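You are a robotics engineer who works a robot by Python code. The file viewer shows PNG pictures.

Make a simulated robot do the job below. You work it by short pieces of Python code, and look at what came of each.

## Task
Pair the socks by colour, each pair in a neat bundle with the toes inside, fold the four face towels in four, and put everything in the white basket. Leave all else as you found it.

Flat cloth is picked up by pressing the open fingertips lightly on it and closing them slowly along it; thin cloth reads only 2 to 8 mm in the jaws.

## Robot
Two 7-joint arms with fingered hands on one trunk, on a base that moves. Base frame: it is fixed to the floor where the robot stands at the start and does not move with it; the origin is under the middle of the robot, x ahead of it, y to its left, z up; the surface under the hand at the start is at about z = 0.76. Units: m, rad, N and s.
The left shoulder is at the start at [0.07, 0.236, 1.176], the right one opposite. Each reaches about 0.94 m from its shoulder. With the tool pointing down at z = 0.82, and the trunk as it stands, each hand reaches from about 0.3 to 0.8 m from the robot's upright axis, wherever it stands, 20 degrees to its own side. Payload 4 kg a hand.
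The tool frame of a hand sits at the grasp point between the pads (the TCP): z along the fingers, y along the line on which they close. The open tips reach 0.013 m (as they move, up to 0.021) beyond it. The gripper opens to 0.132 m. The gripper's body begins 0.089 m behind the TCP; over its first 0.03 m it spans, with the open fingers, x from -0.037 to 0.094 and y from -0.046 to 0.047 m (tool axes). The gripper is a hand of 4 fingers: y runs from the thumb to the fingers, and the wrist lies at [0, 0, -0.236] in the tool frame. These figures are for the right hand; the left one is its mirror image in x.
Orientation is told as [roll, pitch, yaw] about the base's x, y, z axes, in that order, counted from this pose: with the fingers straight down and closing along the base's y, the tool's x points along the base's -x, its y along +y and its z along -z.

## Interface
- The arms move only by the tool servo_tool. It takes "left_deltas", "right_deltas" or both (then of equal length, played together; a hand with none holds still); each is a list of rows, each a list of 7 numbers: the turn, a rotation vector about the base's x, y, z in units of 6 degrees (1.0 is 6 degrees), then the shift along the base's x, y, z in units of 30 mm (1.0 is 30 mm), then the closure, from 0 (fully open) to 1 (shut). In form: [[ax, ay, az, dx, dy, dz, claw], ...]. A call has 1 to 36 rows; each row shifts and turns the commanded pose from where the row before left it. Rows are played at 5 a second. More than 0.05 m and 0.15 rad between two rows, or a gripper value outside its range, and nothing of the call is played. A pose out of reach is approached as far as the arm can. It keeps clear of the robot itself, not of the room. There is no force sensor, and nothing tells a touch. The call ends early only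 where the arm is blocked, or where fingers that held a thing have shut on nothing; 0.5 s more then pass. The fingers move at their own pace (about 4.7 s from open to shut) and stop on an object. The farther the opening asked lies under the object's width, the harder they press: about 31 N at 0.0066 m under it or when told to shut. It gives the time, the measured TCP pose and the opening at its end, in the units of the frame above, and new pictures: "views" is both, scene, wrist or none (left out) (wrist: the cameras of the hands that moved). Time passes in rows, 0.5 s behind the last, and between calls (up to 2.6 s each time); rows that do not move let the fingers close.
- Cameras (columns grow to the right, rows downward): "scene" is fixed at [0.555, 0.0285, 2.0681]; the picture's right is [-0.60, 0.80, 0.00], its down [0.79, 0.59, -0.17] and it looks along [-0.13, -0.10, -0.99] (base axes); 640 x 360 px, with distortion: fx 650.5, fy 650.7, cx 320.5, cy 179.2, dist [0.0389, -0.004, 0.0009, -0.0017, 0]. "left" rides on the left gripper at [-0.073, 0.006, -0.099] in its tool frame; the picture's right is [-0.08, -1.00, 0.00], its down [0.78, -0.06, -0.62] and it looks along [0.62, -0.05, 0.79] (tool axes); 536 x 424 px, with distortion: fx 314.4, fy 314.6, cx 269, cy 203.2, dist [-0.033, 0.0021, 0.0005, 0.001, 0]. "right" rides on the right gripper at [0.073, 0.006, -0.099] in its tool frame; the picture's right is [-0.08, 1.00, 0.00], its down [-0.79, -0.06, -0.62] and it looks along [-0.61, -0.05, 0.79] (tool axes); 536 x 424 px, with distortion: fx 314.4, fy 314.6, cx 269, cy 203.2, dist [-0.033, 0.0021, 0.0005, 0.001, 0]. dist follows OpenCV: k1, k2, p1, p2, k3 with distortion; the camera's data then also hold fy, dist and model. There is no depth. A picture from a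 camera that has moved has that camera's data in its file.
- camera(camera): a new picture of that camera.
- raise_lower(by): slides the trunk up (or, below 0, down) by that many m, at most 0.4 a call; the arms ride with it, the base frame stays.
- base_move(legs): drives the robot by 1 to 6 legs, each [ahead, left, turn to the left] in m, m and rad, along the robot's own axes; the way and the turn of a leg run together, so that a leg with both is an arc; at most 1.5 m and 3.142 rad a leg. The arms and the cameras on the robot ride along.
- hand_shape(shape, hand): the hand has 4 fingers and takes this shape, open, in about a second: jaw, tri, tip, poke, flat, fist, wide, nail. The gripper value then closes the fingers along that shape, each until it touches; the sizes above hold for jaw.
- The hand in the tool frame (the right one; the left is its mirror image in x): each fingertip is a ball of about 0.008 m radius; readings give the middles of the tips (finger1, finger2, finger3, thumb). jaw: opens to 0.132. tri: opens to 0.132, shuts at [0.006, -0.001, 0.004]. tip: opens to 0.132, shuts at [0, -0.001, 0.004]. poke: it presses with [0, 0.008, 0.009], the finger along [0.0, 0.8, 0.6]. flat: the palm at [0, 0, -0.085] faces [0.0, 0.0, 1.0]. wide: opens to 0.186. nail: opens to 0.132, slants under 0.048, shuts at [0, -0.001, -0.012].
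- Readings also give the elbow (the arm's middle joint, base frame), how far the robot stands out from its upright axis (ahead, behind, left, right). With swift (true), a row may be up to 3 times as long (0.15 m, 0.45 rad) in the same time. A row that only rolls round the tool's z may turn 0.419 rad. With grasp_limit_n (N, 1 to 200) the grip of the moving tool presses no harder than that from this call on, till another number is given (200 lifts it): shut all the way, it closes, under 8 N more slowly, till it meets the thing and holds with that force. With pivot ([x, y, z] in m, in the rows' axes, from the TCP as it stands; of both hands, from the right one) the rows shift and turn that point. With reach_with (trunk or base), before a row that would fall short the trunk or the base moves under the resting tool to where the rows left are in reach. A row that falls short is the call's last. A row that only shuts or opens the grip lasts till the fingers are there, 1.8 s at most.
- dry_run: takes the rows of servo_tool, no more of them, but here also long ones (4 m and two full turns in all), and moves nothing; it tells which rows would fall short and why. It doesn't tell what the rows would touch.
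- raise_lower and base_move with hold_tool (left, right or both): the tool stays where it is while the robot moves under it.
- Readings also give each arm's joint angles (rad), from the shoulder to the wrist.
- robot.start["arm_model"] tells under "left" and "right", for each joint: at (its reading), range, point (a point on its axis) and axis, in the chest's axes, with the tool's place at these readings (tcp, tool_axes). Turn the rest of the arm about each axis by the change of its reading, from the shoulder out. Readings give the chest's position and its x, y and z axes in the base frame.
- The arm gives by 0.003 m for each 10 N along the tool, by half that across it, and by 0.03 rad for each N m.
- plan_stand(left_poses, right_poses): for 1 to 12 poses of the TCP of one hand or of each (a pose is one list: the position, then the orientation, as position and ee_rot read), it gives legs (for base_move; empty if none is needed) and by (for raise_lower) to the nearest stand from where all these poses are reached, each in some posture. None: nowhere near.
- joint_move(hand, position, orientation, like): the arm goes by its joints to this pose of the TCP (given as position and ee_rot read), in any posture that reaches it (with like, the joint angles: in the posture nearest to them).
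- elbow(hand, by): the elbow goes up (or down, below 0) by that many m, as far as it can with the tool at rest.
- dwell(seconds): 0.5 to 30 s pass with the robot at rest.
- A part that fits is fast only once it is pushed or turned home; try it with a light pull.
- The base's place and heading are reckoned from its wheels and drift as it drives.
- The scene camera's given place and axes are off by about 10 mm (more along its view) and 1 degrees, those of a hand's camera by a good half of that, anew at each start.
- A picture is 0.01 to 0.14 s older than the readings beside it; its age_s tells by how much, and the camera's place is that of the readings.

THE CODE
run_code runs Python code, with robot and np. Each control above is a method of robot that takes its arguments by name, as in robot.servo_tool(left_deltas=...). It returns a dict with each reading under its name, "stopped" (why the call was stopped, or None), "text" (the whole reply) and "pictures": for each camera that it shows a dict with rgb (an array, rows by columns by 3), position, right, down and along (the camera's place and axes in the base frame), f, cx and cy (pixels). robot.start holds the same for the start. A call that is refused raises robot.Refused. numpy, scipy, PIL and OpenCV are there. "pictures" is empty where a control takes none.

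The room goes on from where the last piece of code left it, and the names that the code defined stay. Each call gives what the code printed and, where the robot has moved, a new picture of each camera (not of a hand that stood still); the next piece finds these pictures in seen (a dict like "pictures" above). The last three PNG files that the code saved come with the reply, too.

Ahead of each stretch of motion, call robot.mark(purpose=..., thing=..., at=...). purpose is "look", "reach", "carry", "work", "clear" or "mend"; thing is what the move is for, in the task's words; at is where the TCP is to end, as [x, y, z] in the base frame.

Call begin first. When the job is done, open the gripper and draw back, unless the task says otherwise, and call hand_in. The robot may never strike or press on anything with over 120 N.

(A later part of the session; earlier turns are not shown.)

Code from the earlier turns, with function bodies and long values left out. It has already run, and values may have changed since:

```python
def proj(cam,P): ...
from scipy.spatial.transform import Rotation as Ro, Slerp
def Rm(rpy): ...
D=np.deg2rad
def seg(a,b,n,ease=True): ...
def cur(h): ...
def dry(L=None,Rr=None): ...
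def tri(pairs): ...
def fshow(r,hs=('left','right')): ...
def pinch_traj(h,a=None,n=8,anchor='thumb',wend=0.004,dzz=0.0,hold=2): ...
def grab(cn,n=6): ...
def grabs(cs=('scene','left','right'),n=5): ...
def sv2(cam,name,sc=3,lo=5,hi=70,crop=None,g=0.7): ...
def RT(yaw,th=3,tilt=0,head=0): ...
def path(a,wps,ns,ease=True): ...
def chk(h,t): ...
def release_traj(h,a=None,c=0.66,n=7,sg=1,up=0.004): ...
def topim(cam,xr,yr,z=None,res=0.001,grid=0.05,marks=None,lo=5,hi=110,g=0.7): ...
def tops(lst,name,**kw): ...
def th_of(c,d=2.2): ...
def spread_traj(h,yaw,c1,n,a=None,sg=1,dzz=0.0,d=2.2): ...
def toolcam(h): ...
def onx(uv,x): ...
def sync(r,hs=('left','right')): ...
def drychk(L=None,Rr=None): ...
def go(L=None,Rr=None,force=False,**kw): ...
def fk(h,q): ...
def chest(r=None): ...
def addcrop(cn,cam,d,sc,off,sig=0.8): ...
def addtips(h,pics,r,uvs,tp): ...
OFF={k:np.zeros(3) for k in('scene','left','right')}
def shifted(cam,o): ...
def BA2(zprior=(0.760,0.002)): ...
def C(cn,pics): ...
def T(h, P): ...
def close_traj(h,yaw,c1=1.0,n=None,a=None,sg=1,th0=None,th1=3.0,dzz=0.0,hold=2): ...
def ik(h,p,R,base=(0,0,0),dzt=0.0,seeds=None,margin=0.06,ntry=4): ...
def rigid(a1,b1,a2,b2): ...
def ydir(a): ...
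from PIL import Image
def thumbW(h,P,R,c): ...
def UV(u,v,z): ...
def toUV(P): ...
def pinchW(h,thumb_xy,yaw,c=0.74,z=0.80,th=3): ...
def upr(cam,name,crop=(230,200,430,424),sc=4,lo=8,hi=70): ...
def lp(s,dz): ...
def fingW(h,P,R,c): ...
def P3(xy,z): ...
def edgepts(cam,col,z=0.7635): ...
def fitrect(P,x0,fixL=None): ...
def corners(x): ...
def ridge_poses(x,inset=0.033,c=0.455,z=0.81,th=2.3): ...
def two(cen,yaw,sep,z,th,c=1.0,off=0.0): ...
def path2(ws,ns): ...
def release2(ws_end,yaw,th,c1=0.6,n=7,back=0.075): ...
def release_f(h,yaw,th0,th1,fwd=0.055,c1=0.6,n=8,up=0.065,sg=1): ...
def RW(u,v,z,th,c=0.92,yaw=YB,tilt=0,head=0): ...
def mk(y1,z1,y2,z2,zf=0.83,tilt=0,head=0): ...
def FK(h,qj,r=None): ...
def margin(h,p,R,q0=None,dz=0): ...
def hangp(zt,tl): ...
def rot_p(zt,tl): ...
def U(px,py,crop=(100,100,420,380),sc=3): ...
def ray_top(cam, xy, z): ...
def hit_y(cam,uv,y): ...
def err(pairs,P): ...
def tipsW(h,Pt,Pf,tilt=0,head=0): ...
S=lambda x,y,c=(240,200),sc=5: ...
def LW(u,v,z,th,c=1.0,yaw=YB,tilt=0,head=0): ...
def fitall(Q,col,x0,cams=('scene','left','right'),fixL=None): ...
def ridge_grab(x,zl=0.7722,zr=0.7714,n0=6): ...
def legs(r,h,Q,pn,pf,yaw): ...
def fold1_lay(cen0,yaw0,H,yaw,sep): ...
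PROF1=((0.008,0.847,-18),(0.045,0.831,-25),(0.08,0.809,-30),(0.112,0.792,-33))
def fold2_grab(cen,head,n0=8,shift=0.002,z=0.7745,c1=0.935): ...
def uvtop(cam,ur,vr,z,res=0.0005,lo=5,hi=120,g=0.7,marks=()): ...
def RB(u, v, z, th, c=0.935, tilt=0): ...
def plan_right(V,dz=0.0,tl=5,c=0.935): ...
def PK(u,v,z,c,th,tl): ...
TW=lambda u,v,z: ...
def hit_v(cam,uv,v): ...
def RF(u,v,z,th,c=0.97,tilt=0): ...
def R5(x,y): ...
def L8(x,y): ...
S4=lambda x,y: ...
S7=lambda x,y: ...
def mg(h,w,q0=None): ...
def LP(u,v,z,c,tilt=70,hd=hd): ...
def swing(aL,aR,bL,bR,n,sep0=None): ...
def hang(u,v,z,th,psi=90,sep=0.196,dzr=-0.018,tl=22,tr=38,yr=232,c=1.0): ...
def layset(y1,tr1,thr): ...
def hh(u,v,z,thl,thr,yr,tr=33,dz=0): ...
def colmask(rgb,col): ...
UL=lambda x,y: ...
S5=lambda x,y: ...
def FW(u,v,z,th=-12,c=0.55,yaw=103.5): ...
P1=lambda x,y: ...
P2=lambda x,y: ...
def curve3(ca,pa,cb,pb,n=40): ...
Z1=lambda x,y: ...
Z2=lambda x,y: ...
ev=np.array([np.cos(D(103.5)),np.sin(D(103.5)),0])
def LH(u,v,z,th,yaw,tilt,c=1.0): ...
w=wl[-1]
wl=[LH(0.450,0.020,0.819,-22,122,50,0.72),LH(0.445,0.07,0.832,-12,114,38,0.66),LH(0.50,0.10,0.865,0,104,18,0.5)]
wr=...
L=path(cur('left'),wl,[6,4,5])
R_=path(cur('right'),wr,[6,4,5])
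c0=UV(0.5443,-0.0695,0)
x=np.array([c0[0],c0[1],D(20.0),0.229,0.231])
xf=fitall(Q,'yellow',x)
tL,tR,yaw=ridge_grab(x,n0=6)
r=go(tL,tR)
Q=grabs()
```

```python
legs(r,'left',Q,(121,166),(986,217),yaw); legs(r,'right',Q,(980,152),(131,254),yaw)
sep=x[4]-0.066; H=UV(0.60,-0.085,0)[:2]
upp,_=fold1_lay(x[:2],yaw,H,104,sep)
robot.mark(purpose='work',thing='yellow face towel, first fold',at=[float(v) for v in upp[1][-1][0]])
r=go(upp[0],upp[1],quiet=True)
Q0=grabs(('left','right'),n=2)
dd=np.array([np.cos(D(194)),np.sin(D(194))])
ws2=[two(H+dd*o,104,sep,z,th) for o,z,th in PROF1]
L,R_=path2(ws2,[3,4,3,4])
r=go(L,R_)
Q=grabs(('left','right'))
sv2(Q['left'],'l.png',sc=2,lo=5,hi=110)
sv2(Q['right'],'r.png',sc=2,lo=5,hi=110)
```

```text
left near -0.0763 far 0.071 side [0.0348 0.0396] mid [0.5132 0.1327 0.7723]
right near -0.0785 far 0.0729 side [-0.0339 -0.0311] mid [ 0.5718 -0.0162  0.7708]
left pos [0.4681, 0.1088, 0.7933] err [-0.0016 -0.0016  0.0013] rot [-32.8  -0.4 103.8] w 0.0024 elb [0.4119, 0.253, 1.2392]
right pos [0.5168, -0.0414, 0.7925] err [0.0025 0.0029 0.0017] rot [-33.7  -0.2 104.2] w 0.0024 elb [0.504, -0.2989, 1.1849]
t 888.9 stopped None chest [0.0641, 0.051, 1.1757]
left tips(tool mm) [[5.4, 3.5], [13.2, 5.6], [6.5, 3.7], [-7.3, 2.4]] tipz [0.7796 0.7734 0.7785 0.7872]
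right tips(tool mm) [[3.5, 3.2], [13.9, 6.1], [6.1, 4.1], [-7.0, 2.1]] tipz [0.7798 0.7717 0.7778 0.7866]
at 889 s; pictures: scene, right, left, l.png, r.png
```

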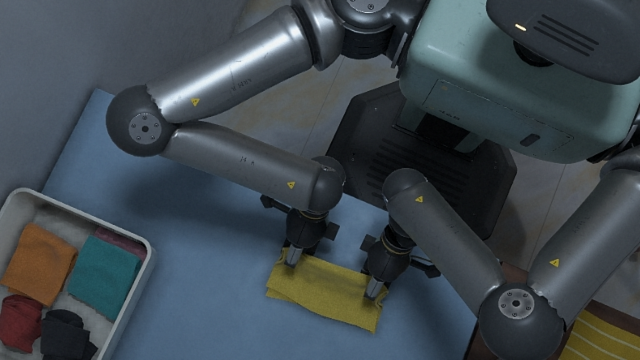

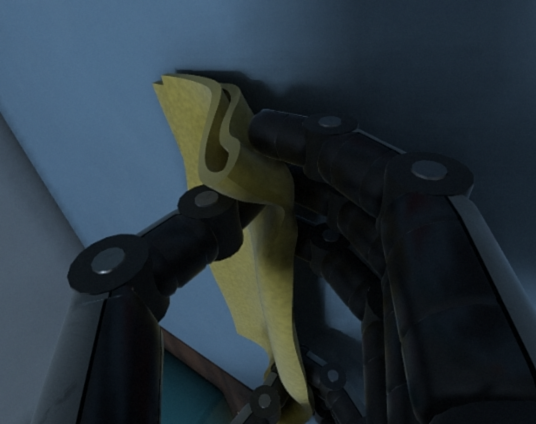

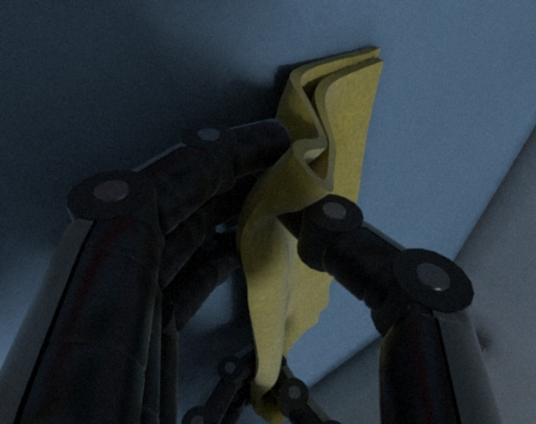

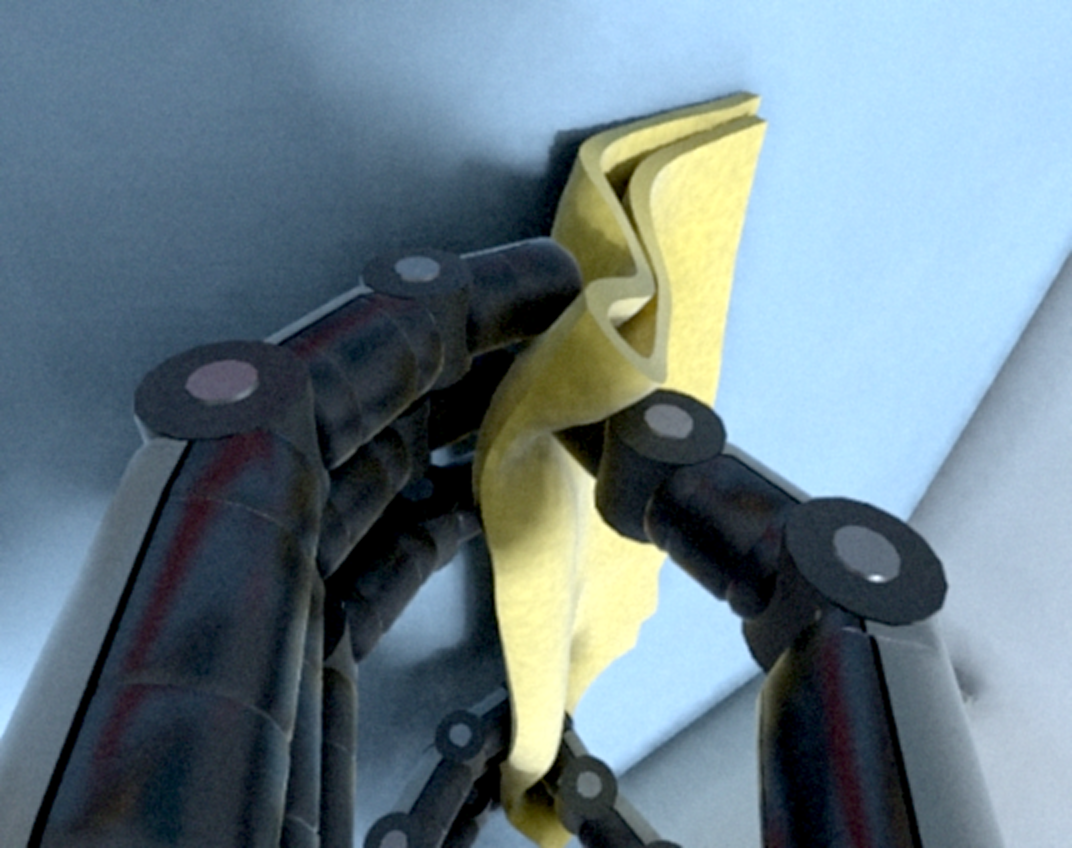

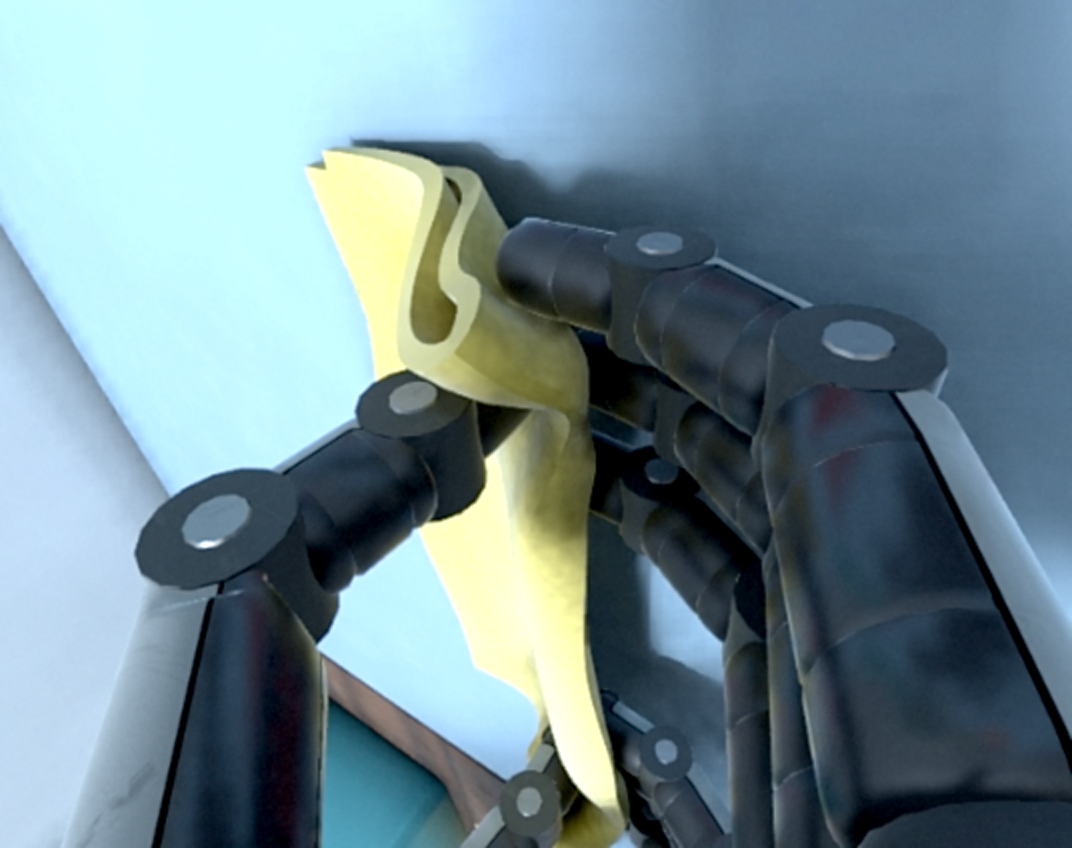

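```python
L=release_f('left',104,-33,-15); R_=release_f('right',104,-33,-15)
wl=LW(0.52,0.10,0.88,0,0.45,yaw=104,tilt=15,head=-76)
L+=seg(L[-1],wl,5); 
wr=RW(0.49,-0.19,0.865,0,0.5,yaw=135)
R_+=seg(R_[-1],wr,5)
robot.mark(purpose='clear',thing='yellow face towel',at=[float(v) for v in R_[-1][0]])
r=go(L,R_)
Q=grabs()
sv2(Q['left'],'l.png',sc=2,lo=5,hi=130)
sv2(Q['right'],'r.png',sc=2,lo=5,hi=130)
Image.fromarray(np.hstack([uvtop(C(c,Q),(0.40,0.64),(-0.25,0.08),0.769,res=0.0005,lo=15,hi=140) for c in ('scene','right')])).save('t.png')
```

```text
left pos [0.476, 0.2179, 0.88] err [-0.0013 -0.0008  0.001 ] rot [-1.000e-01  1.470e+01  1.038e+02] w 0.0677 elb [0.315, 0.532, 1.2621]
right pos [0.523, -0.0617, 0.8646] err [0.0025 0.0032 0.0016] rot [ -0.6  -0.3 135.1] w 0.0653 elb [0.4739, -0.334, 1.26]
t 893.0 stopped None chest [0.0635, 0.0522, 1.1749]
left tips(tool mm) [[41.5, 5.2], [41.9, 5.4], [42.2, 5.2], [-43.3, 4.3]] tipz [0.8611 0.8667 0.8725 0.868 ]
right tips(tool mm) [[40.9, 5.0], [41.4, 4.9], [41.1, 6.1], [-42.4, 4.0]] tipz [0.8511 0.8513 0.8502 0.853 ]
at 893 s; pictures: scene, right, left, l.png, r.png, t.png
```

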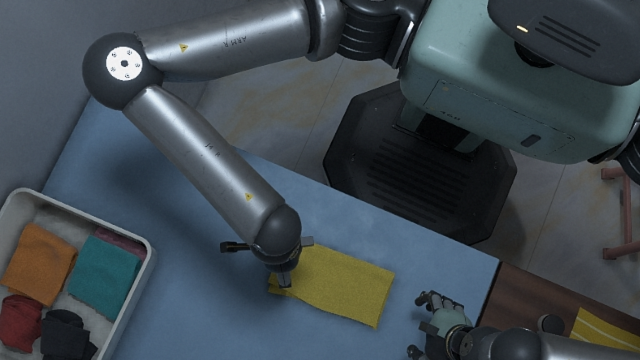

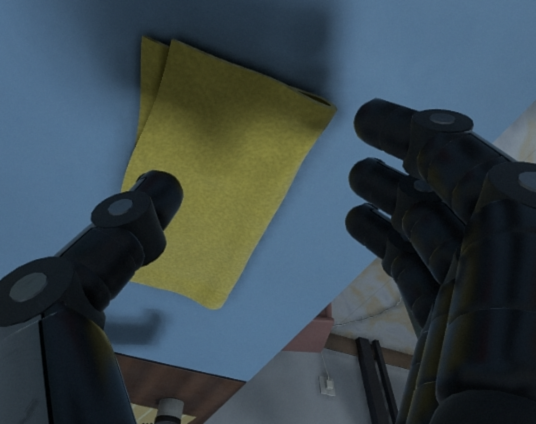

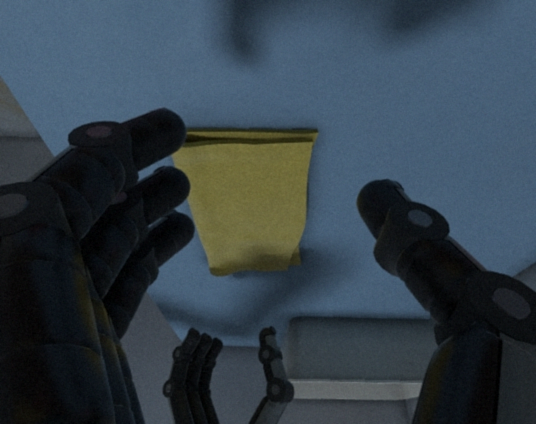

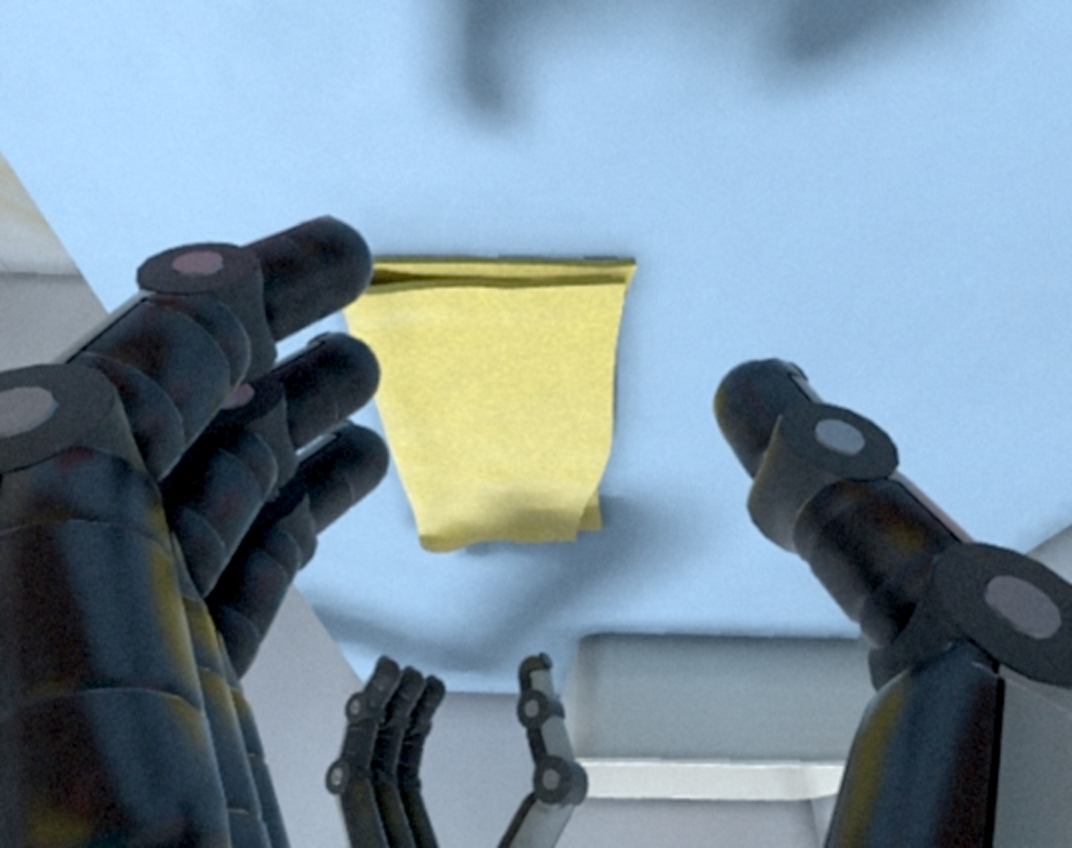

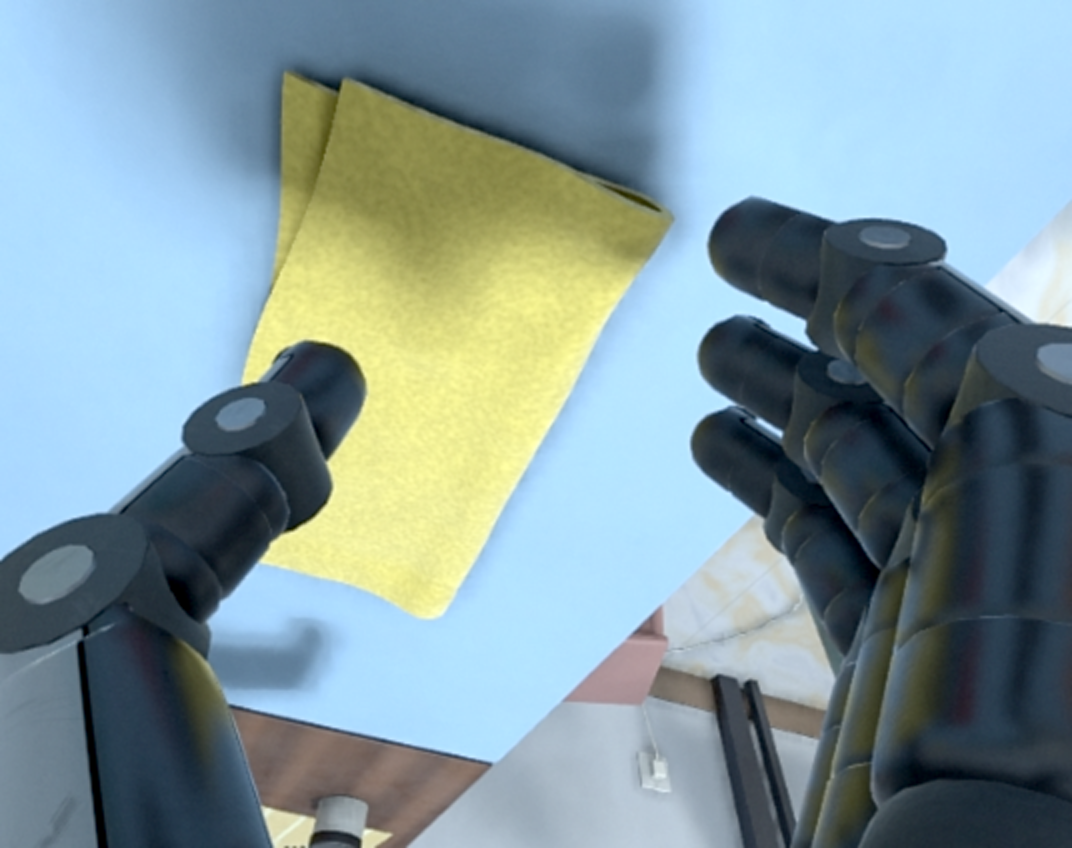

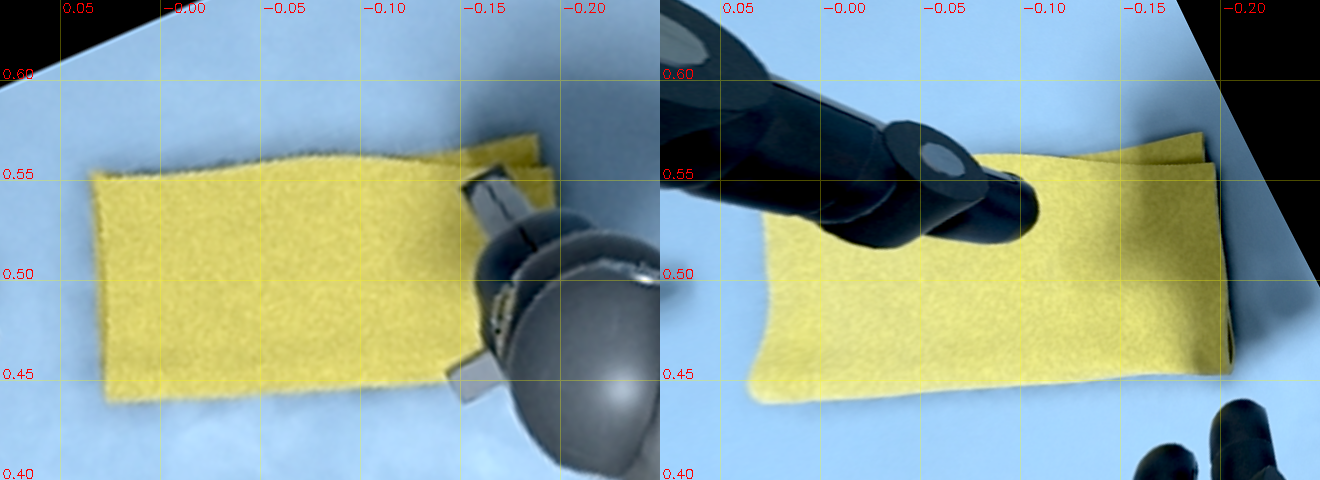

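```python
yaw=197.0
P=UV(0.503,-0.0835,0.7745); q=T('right',P); q[2]=0.7742
g=(q,RT(yaw,1.8),0.57); pre=(q+np.array([0,0,0.035]),g[1],0.57)
t=path(cur('right'),[pre,g],[9,4])+[g]
t+=close_traj('right',yaw,0.95,n=11,a=g,sg=0,th0=1.8,th1=4.0,hold=3)
robot.mark(purpose='reach',thing='yellow face towel, second fold',at=[float(v) for v in t[-1][0]])
r=go(None,t)
Q=grabs()
upr(Q['left'],'l.png',crop=(175,110,335,290),sc=6,lo=5,hi=120)
sv2(Q['right'],'r.png',sc=2,lo=5,hi=110)
Image.fromarray(np.hstack([uvtop(C(c,Q),(0.40,0.64),(-0.25,0.08),0.769,res=0.0005,lo=15,hi=130) for c in ('scene','right')])).save('t.png')
```

```text
right pos [0.5104, 0.0452, 0.7772] err [0.0021 0.0035 0.003 ] rot [   3.     0.  -162.9] w 0.0139 elb [0.5271, -0.1847, 1.2308]
t 898.7 stopped None chest [0.0639, 0.0529, 1.1756]
right tips(tool mm) [[11.0, 4.5], [14.8, 5.2], [11.0, 3.7], [-10.9, 0.7]] tipz [0.7653 0.7648 0.7661 0.7679]
at 899 s; pictures: scene, right, left, l.png, r.png, t.png
```

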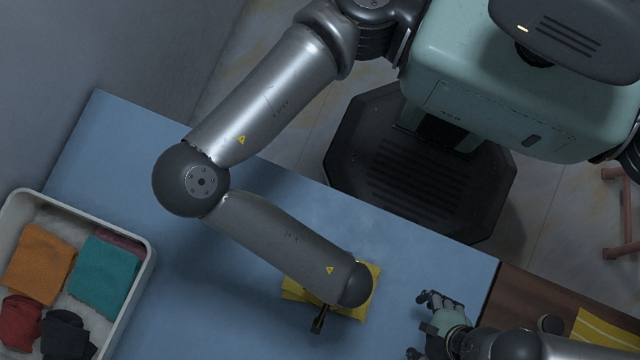

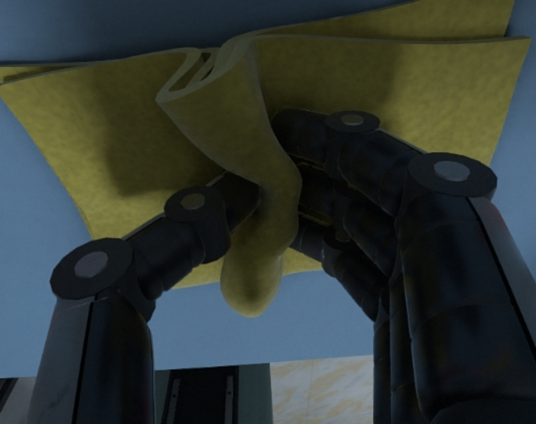

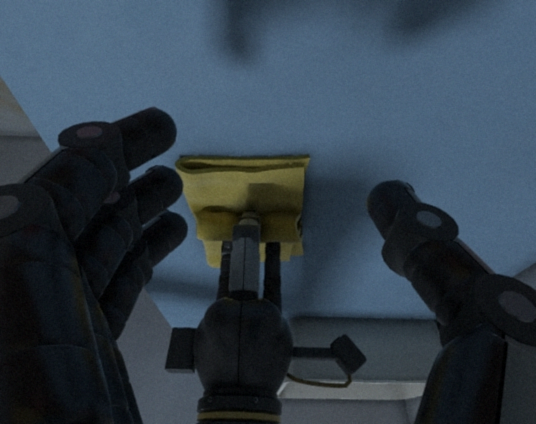

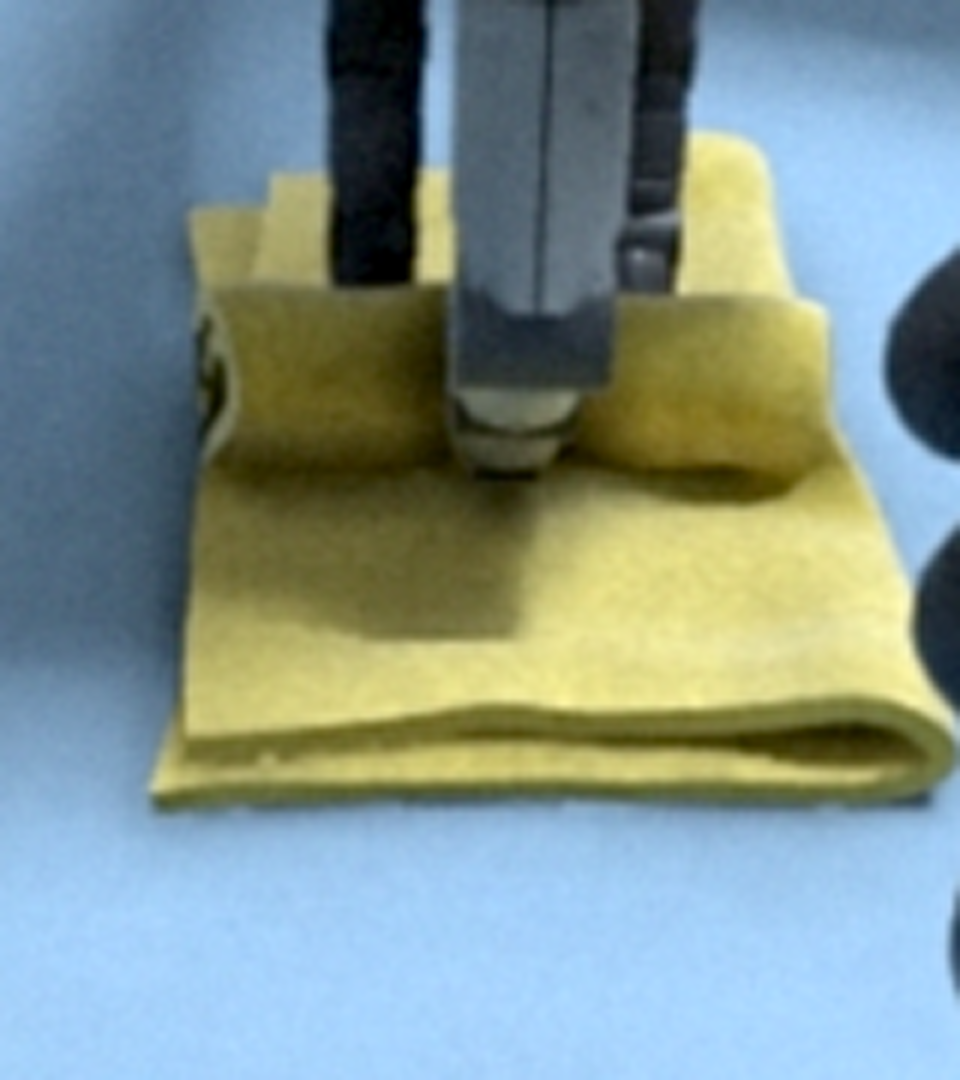

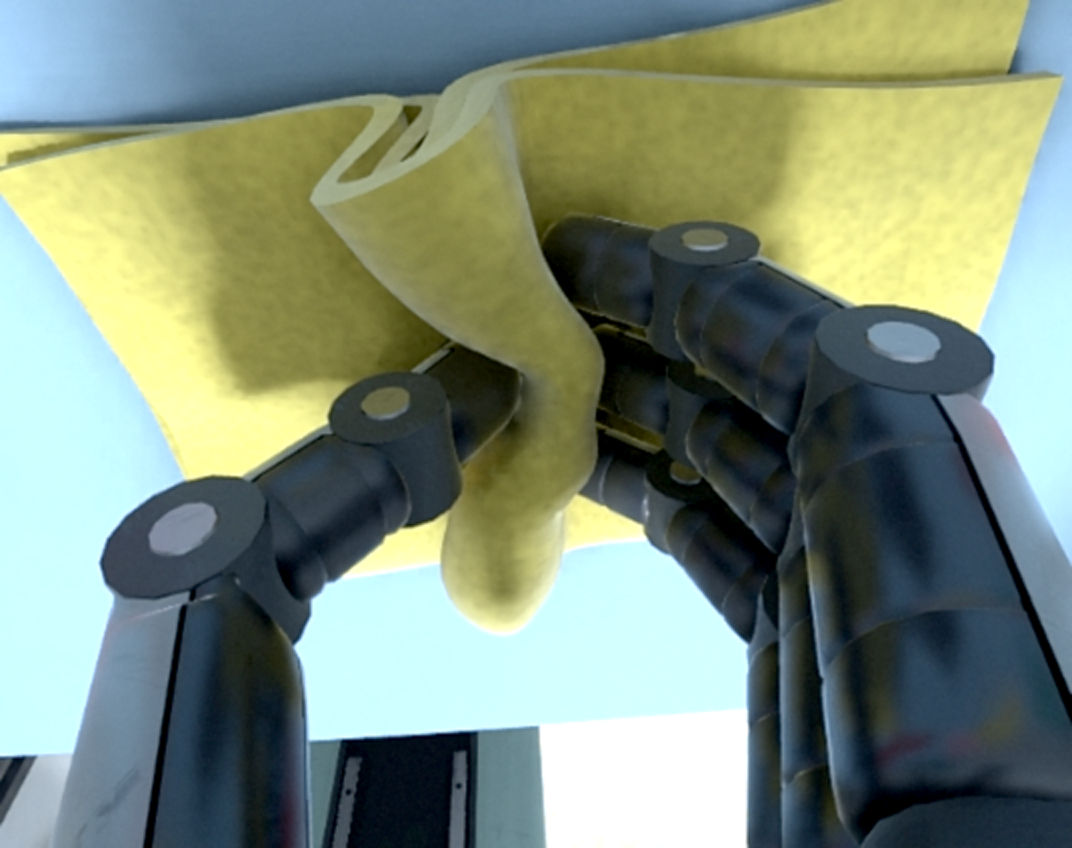

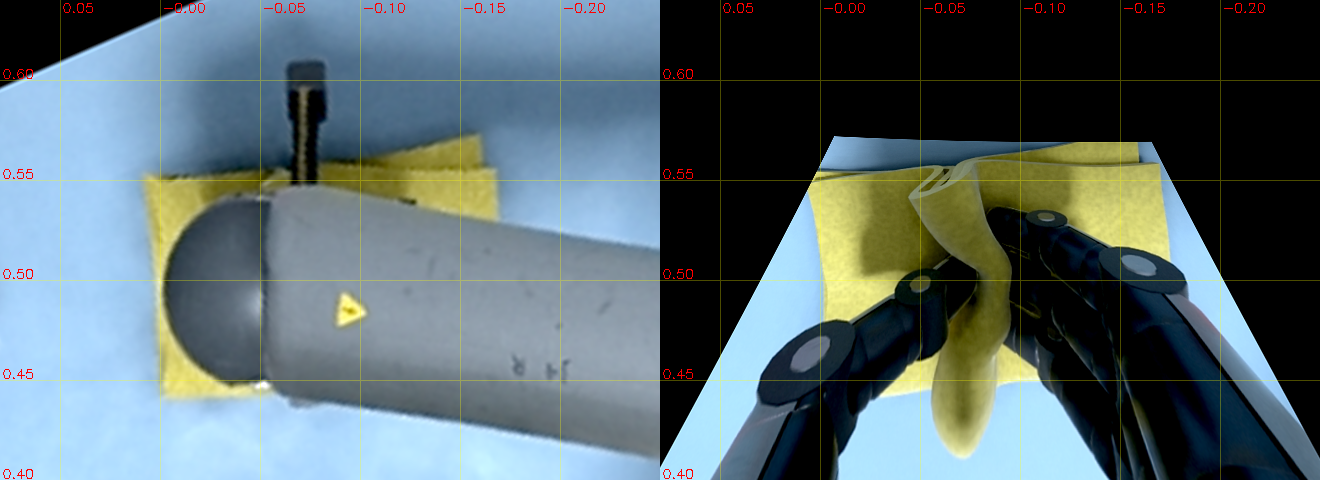

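```python
c=0.96
w=[RW(0.505,-0.085,0.83,2,c,yaw=187),RW(0.54,-0.14,0.885,-6,c,yaw=141),RW(0.585,-0.20,0.91,-16,c,yaw=103.5)]
t=path(cur('right'),w,[4,6,6])
robot.mark(purpose='carry',thing='yellow face towel',at=[float(v) for v in RF(0.675,-0.604,0.82,0)[0]])
r=go(None,t)
Q=grabs()
upr(Q['left'],'l.png',crop=(250,250,400,424),sc=6,lo=5,hi=110)
sv2(Q['right'],'r.png',sc=2,lo=5,hi=110)
sv2(Q['scene'],'s.png',sc=5,lo=15,hi=130,crop=(160,220,340,360))
```

```text
right pos [0.6177, -0.0498, 0.9097] err [0.0024 0.0026 0.0017] rot [-16.8  -0.2 103.4] w 0.0088 elb [0.467, -0.3428, 1.265]
t 902.4 stopped None chest [0.0642, 0.0525, 1.1749]
right tips(tool mm) [[7.9, 2.6], [14.3, 6.1], [9.5, 3.9], [-10.4, 1.2]] tipz [0.8969 0.8917 0.8953 0.9036]
at 904 s; pictures: scene, right, l.png, r.png, s.png
```

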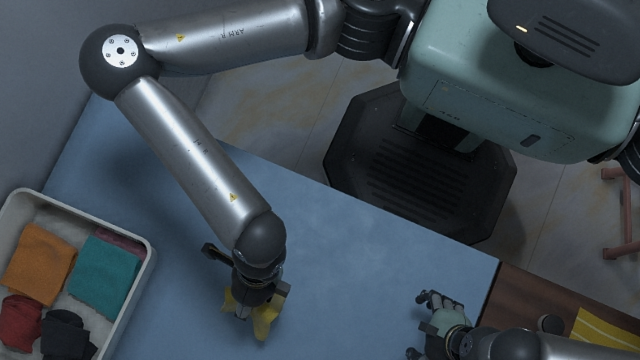

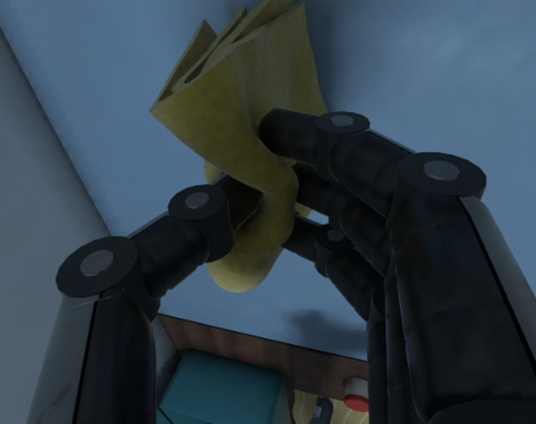

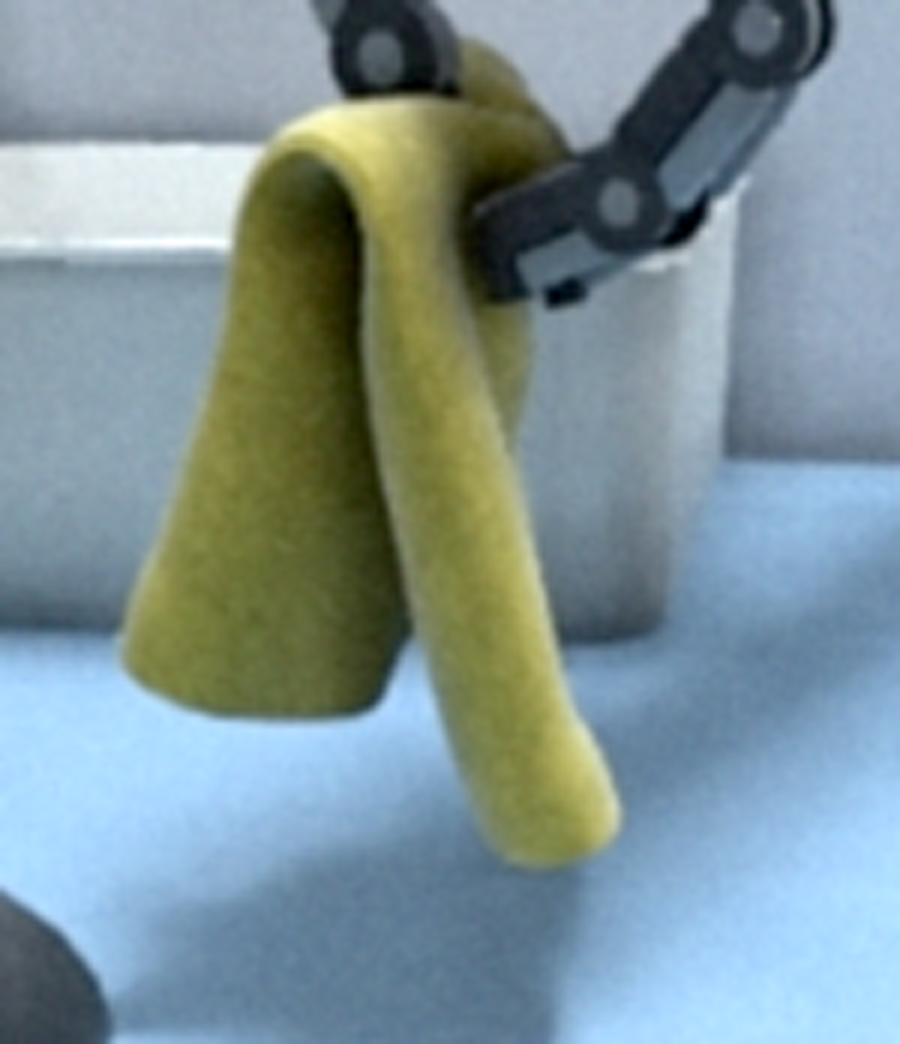

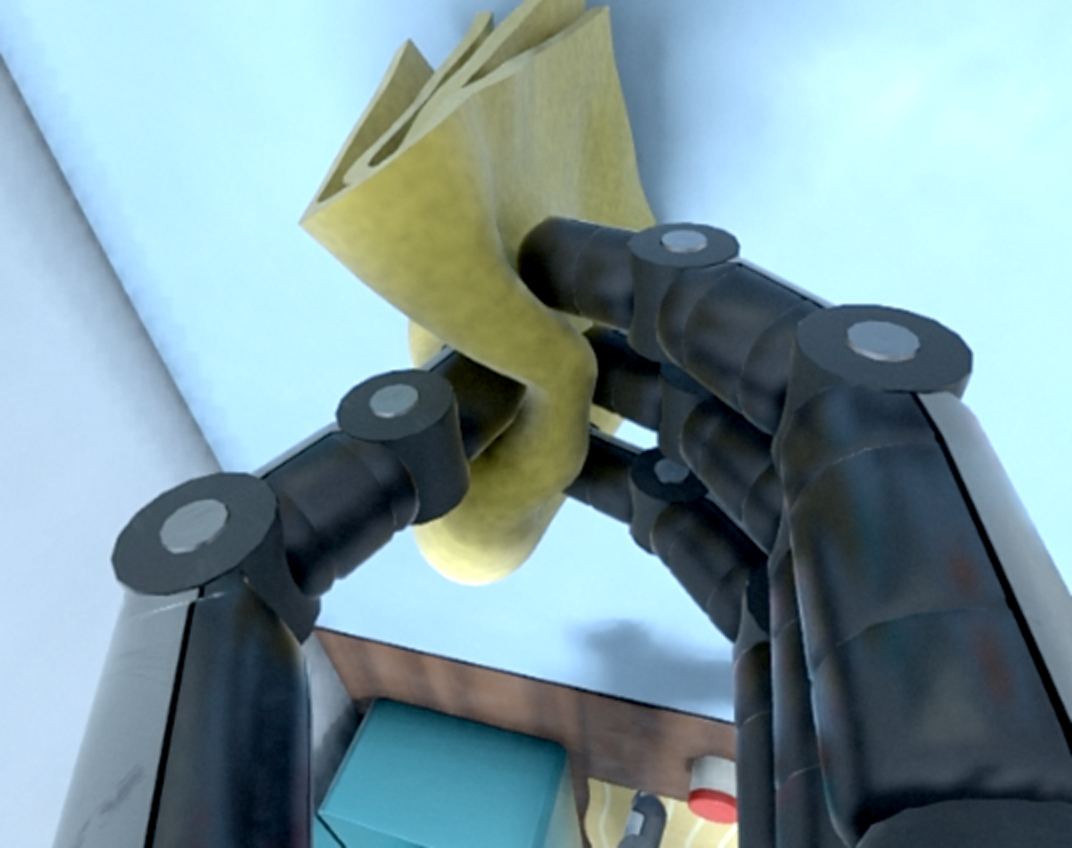

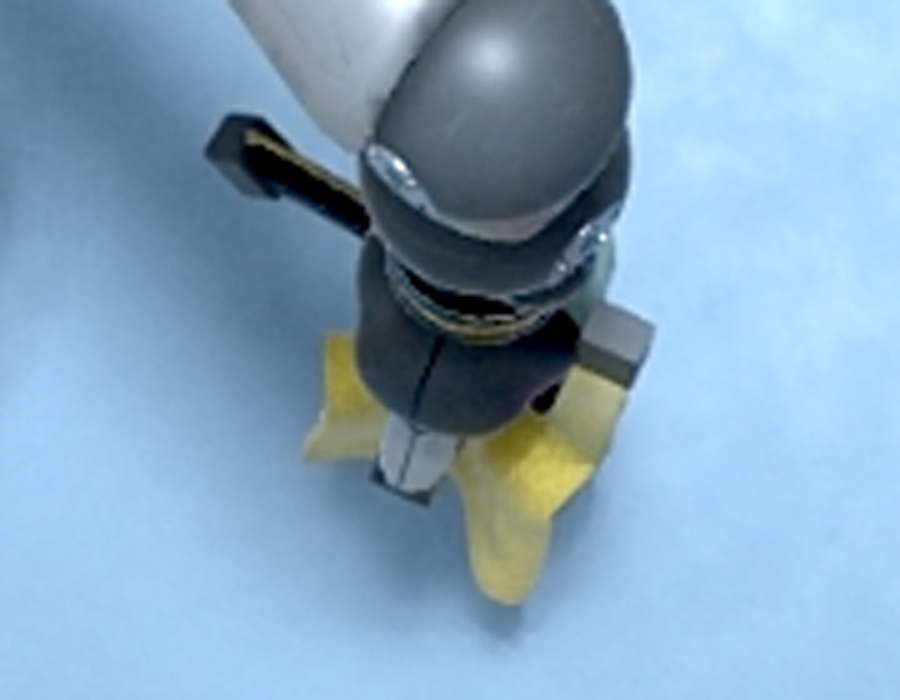

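```python
cs,cl,cr=C('scene',Q),C('left',Q),C('right',Q)
UL=lambda x,y: U(x,y,(250,250,400,424),6)
S5=lambda x,y:(160+x/5-0.5,220+y/5-0.5)
pin=np.array(r['right_position'])+OFF['right']; Rt=Rm(r['right_ee_rot']); print('tcp',toUV(pin).round(4),pin[2])
loc={}
for nm,prs in (('lead tube',[(cl,UL(585,860)),(cs,S5(618,385))]),('trail tube',[(cl,UL(125,660)),(cs,S5(500,603))]),('lead free',[(cr,(607/2,7/2)),(cs,S5(340,335))]),('trail free',[(cr,(408/2,40/2)),(cs,S5(330,440))])):
    P=tri(prs); loc[nm]=Rt.T@(P-pin); print(nm,toUV(P).round(4),P[2].round(4),[np.round(proj(c_,P)-np.array(p),1) for c_,p in prs])
for th,tl in ((-28,15),(-28,10)):
    R=RF(0.7,-0.6,0.9,th,tilt=tl)[1]; print(th,tl,{k:np.r_[toUV(R@v),(R@v)[2]].round(3).tolist() for k,v in loc.items()})
```

```text
tcp [ 0.5886 -0.1985] 0.9093473240928844
lead tube [ 0.5705 -0.1541] 0.8018 [array([-1.,  0.]), array([-0.2,  0.6])]
trail tube [ 0.6588 -0.1595] 0.8353 [array([-1.2,  0. ]), array([-0. ,  0.7])]
lead free [ 0.5915 -0.2543] 0.8294 [array([-5. , -3.6]), array([ 1.3, -0.8])]
trail free [ 0.6314 -0.2455] 0.8462 [array([6.9, 9.9]), array([-2.8,  0.3])]
-28 15 {'lead tube': [0.003, 0.014, -0.117], 'trail tube': [0.083, 0.022, -0.067], 'lead free': [0.018, -0.074, -0.061], 'trail free': [0.054, -0.059, -0.039]}
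-28 10 {'lead tube': [0.003, 0.024, -0.115], 'trail tube': [0.083, 0.028, -0.065], 'lead free': [0.018, -0.069, -0.067], 'trail free': [0.054, -0.056, -0.045]}
at 904 s; pictures: none, as the robot has not moved
```

```python
V=-0.594; c=0.96
w=[RF(0.615,-0.29,0.99,-16,c,2),RF(0.69,-0.47,1.005,-20,c,8),RF(0.742,-0.585,0.965,-26,c,12),RF(0.750,V,0.90,-28,c,12),RF(0.722,V,0.889,-28,c,12),RF(0.695,V,0.872,-24,c,12)]
t=path(cur('right'),w,[5,6,5,5,3,3])
print(dry(None,t)['text'][:200])
w2=[RF(0.675,V,0.85,-16,c,12),RF(0.662,V,0.834,-9,c,12),RF(0.660,V,0.822,-4,c,12)]
for w_ in w2+[RF(0.661,V,0.824,3,0.75,12)]: print(mg('right',w_))
R=w[3][1]; print('cam v',toUV(w[3][0]+OFF['right']+R@np.array([0.094,0,-0.089])))
```

```text
every row is in reach
right fingertips at the last pose, as now bent (base frame): [[0.816, -0.432, 0.87], [0.806, -0.412, 0.86], [0.805, -0.388, 0.859], [0.826, -0.405, 0.874]]
(0.419, [1.85, 1.12, -2.15, 1.19, -1.05, 0.0, -1.5], 0.0)
(0.356, [1.82, 1.02, -2.21, 1.08, -1.11, 0.09, -1.48], 0.0)
(0.316, [1.77, 0.92, -2.25, 0.94, -1.15, 0.19, -1.5], 0.0)
(0.221, [1.68, 0.72, -2.34, 0.63, -1.25, 0.4, -1.6], 0.0)
cam v [ 0.70882766 -0.67006281]
at 904 s; pictures: scene
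```

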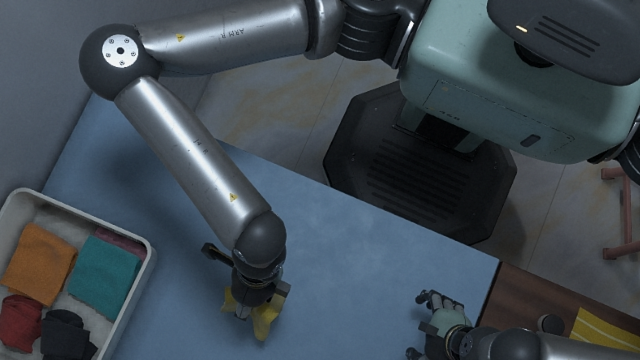

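```python
r=go(None,t)
print([l for l in r['text'].split('\n') if 'stands' in l])
Q=grabs(('scene','right'))
sv2(Q['right'],'r.png',sc=2,lo=5,hi=100)
sv2(Q['scene'],'s.png',sc=5,lo=15,hi=130,crop=(0,200,180,360))
```

```text
right pos [0.8166, -0.4069, 0.8713] err [0.0024 0.003  0.0013] rot [-24.8  12.1 103.3] w 0.0085 elb [0.3991, -0.4331, 1.206]
t 909.9 stopped None chest [0.0642, 0.0512, 1.1747]
right tips(tool mm) [[7.9, 2.6], [15.5, 4.8], [7.9, 3.5], [-10.4, 1.2]] tipz [0.8625 0.8527 0.8523 0.8664]
['stands out: [0.67, 0.29, 0.48, 0.7]']
at 910 s; pictures: scene, right, r.png, s.png
```

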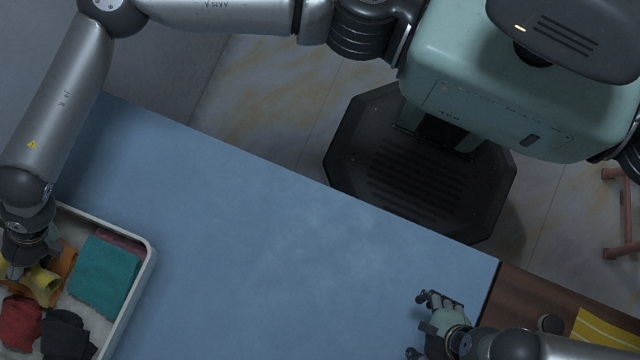

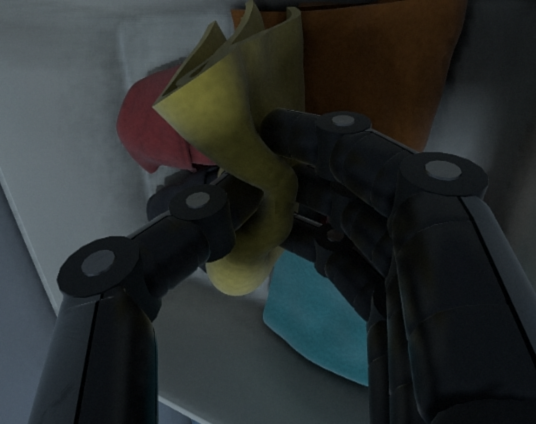

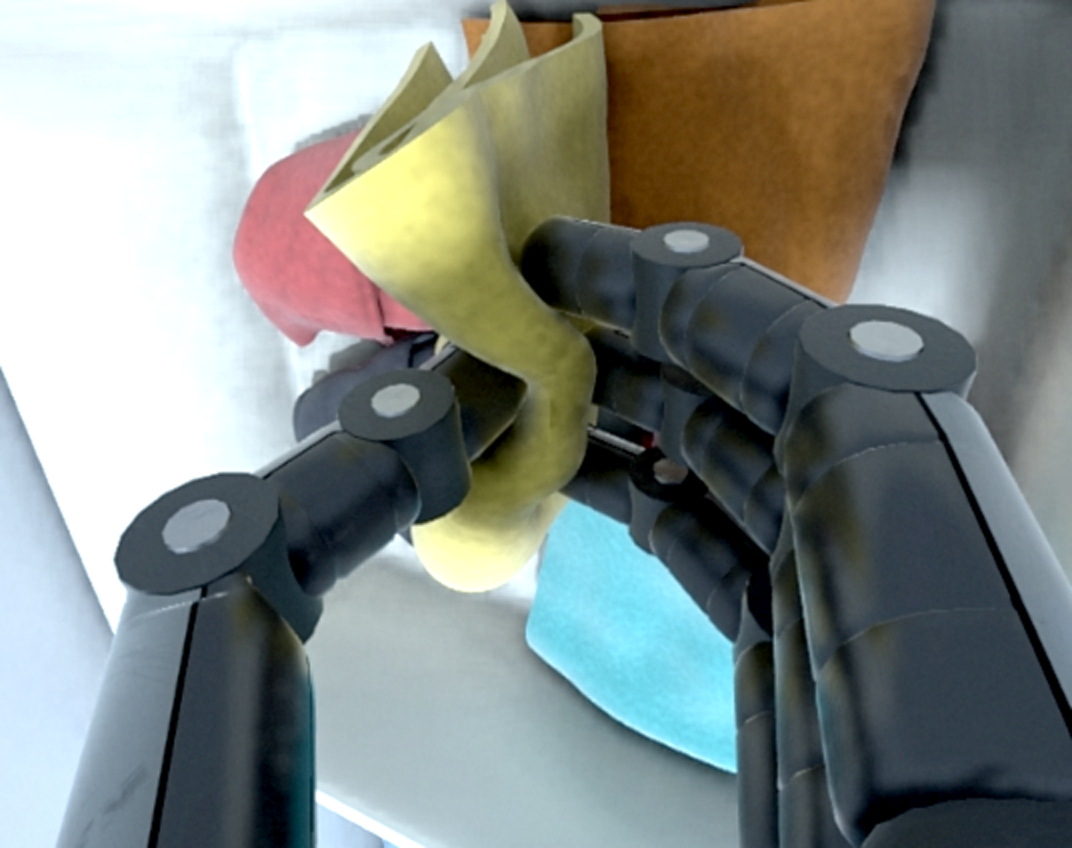

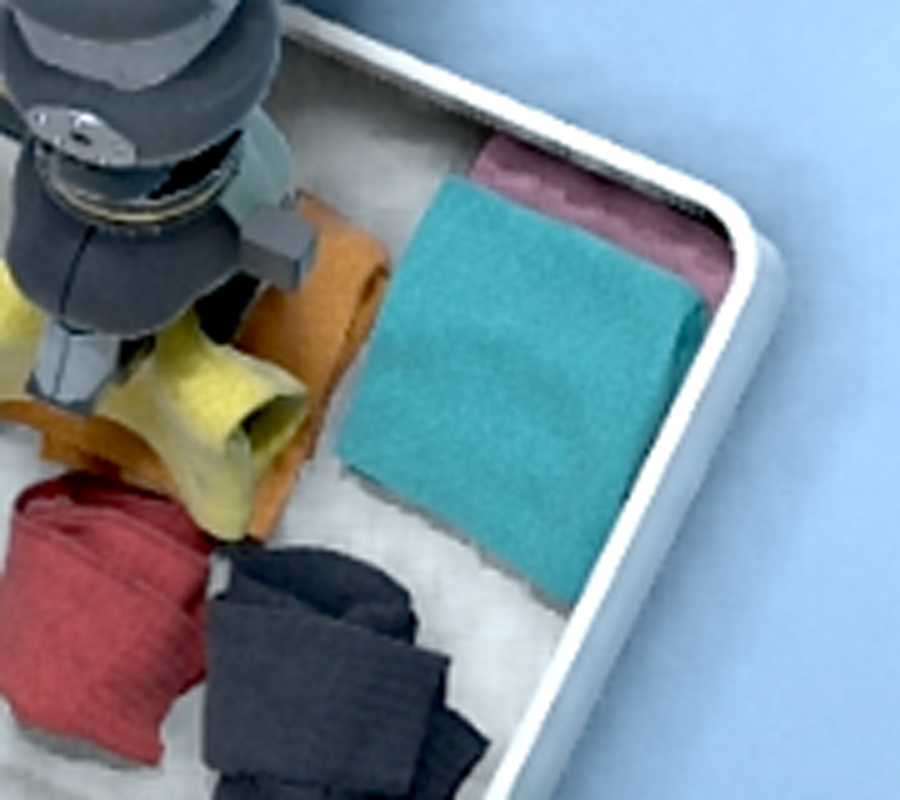

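```python
w2=[RF(0.676,V,0.853,-21,c,12),RF(0.664,V,0.836,-14,c,12),RF(0.660,V,0.822,-7,c,12)]
t=path(cur('right'),w2,[3,3,3])
r=go(None,t)
Q=grabs(('scene','right'))
sv2(Q['right'],'r.png',sc=2,lo=5,hi=100)
sv2(Q['scene'],'s.png',sc=5,lo=15,hi=130,crop=(0,200,180,360))
```

```text
right pos [0.7813, -0.4155, 0.8214] err [0.0011 0.0025 0.0014] rot [ -7.6  12.1 103.4] w 0.0085 elb [0.4489, -0.3849, 1.2021]
t 912.6 stopped None chest [0.0645, 0.0516, 1.1747]
right tips(tool mm) [[7.9, 2.6], [14.4, 6.1], [7.9, 3.5], [-9.3, 1.9]] tipz [0.8147 0.8057 0.8043 0.8128]
at 913 s; pictures: scene, right, r.png, s.png
```

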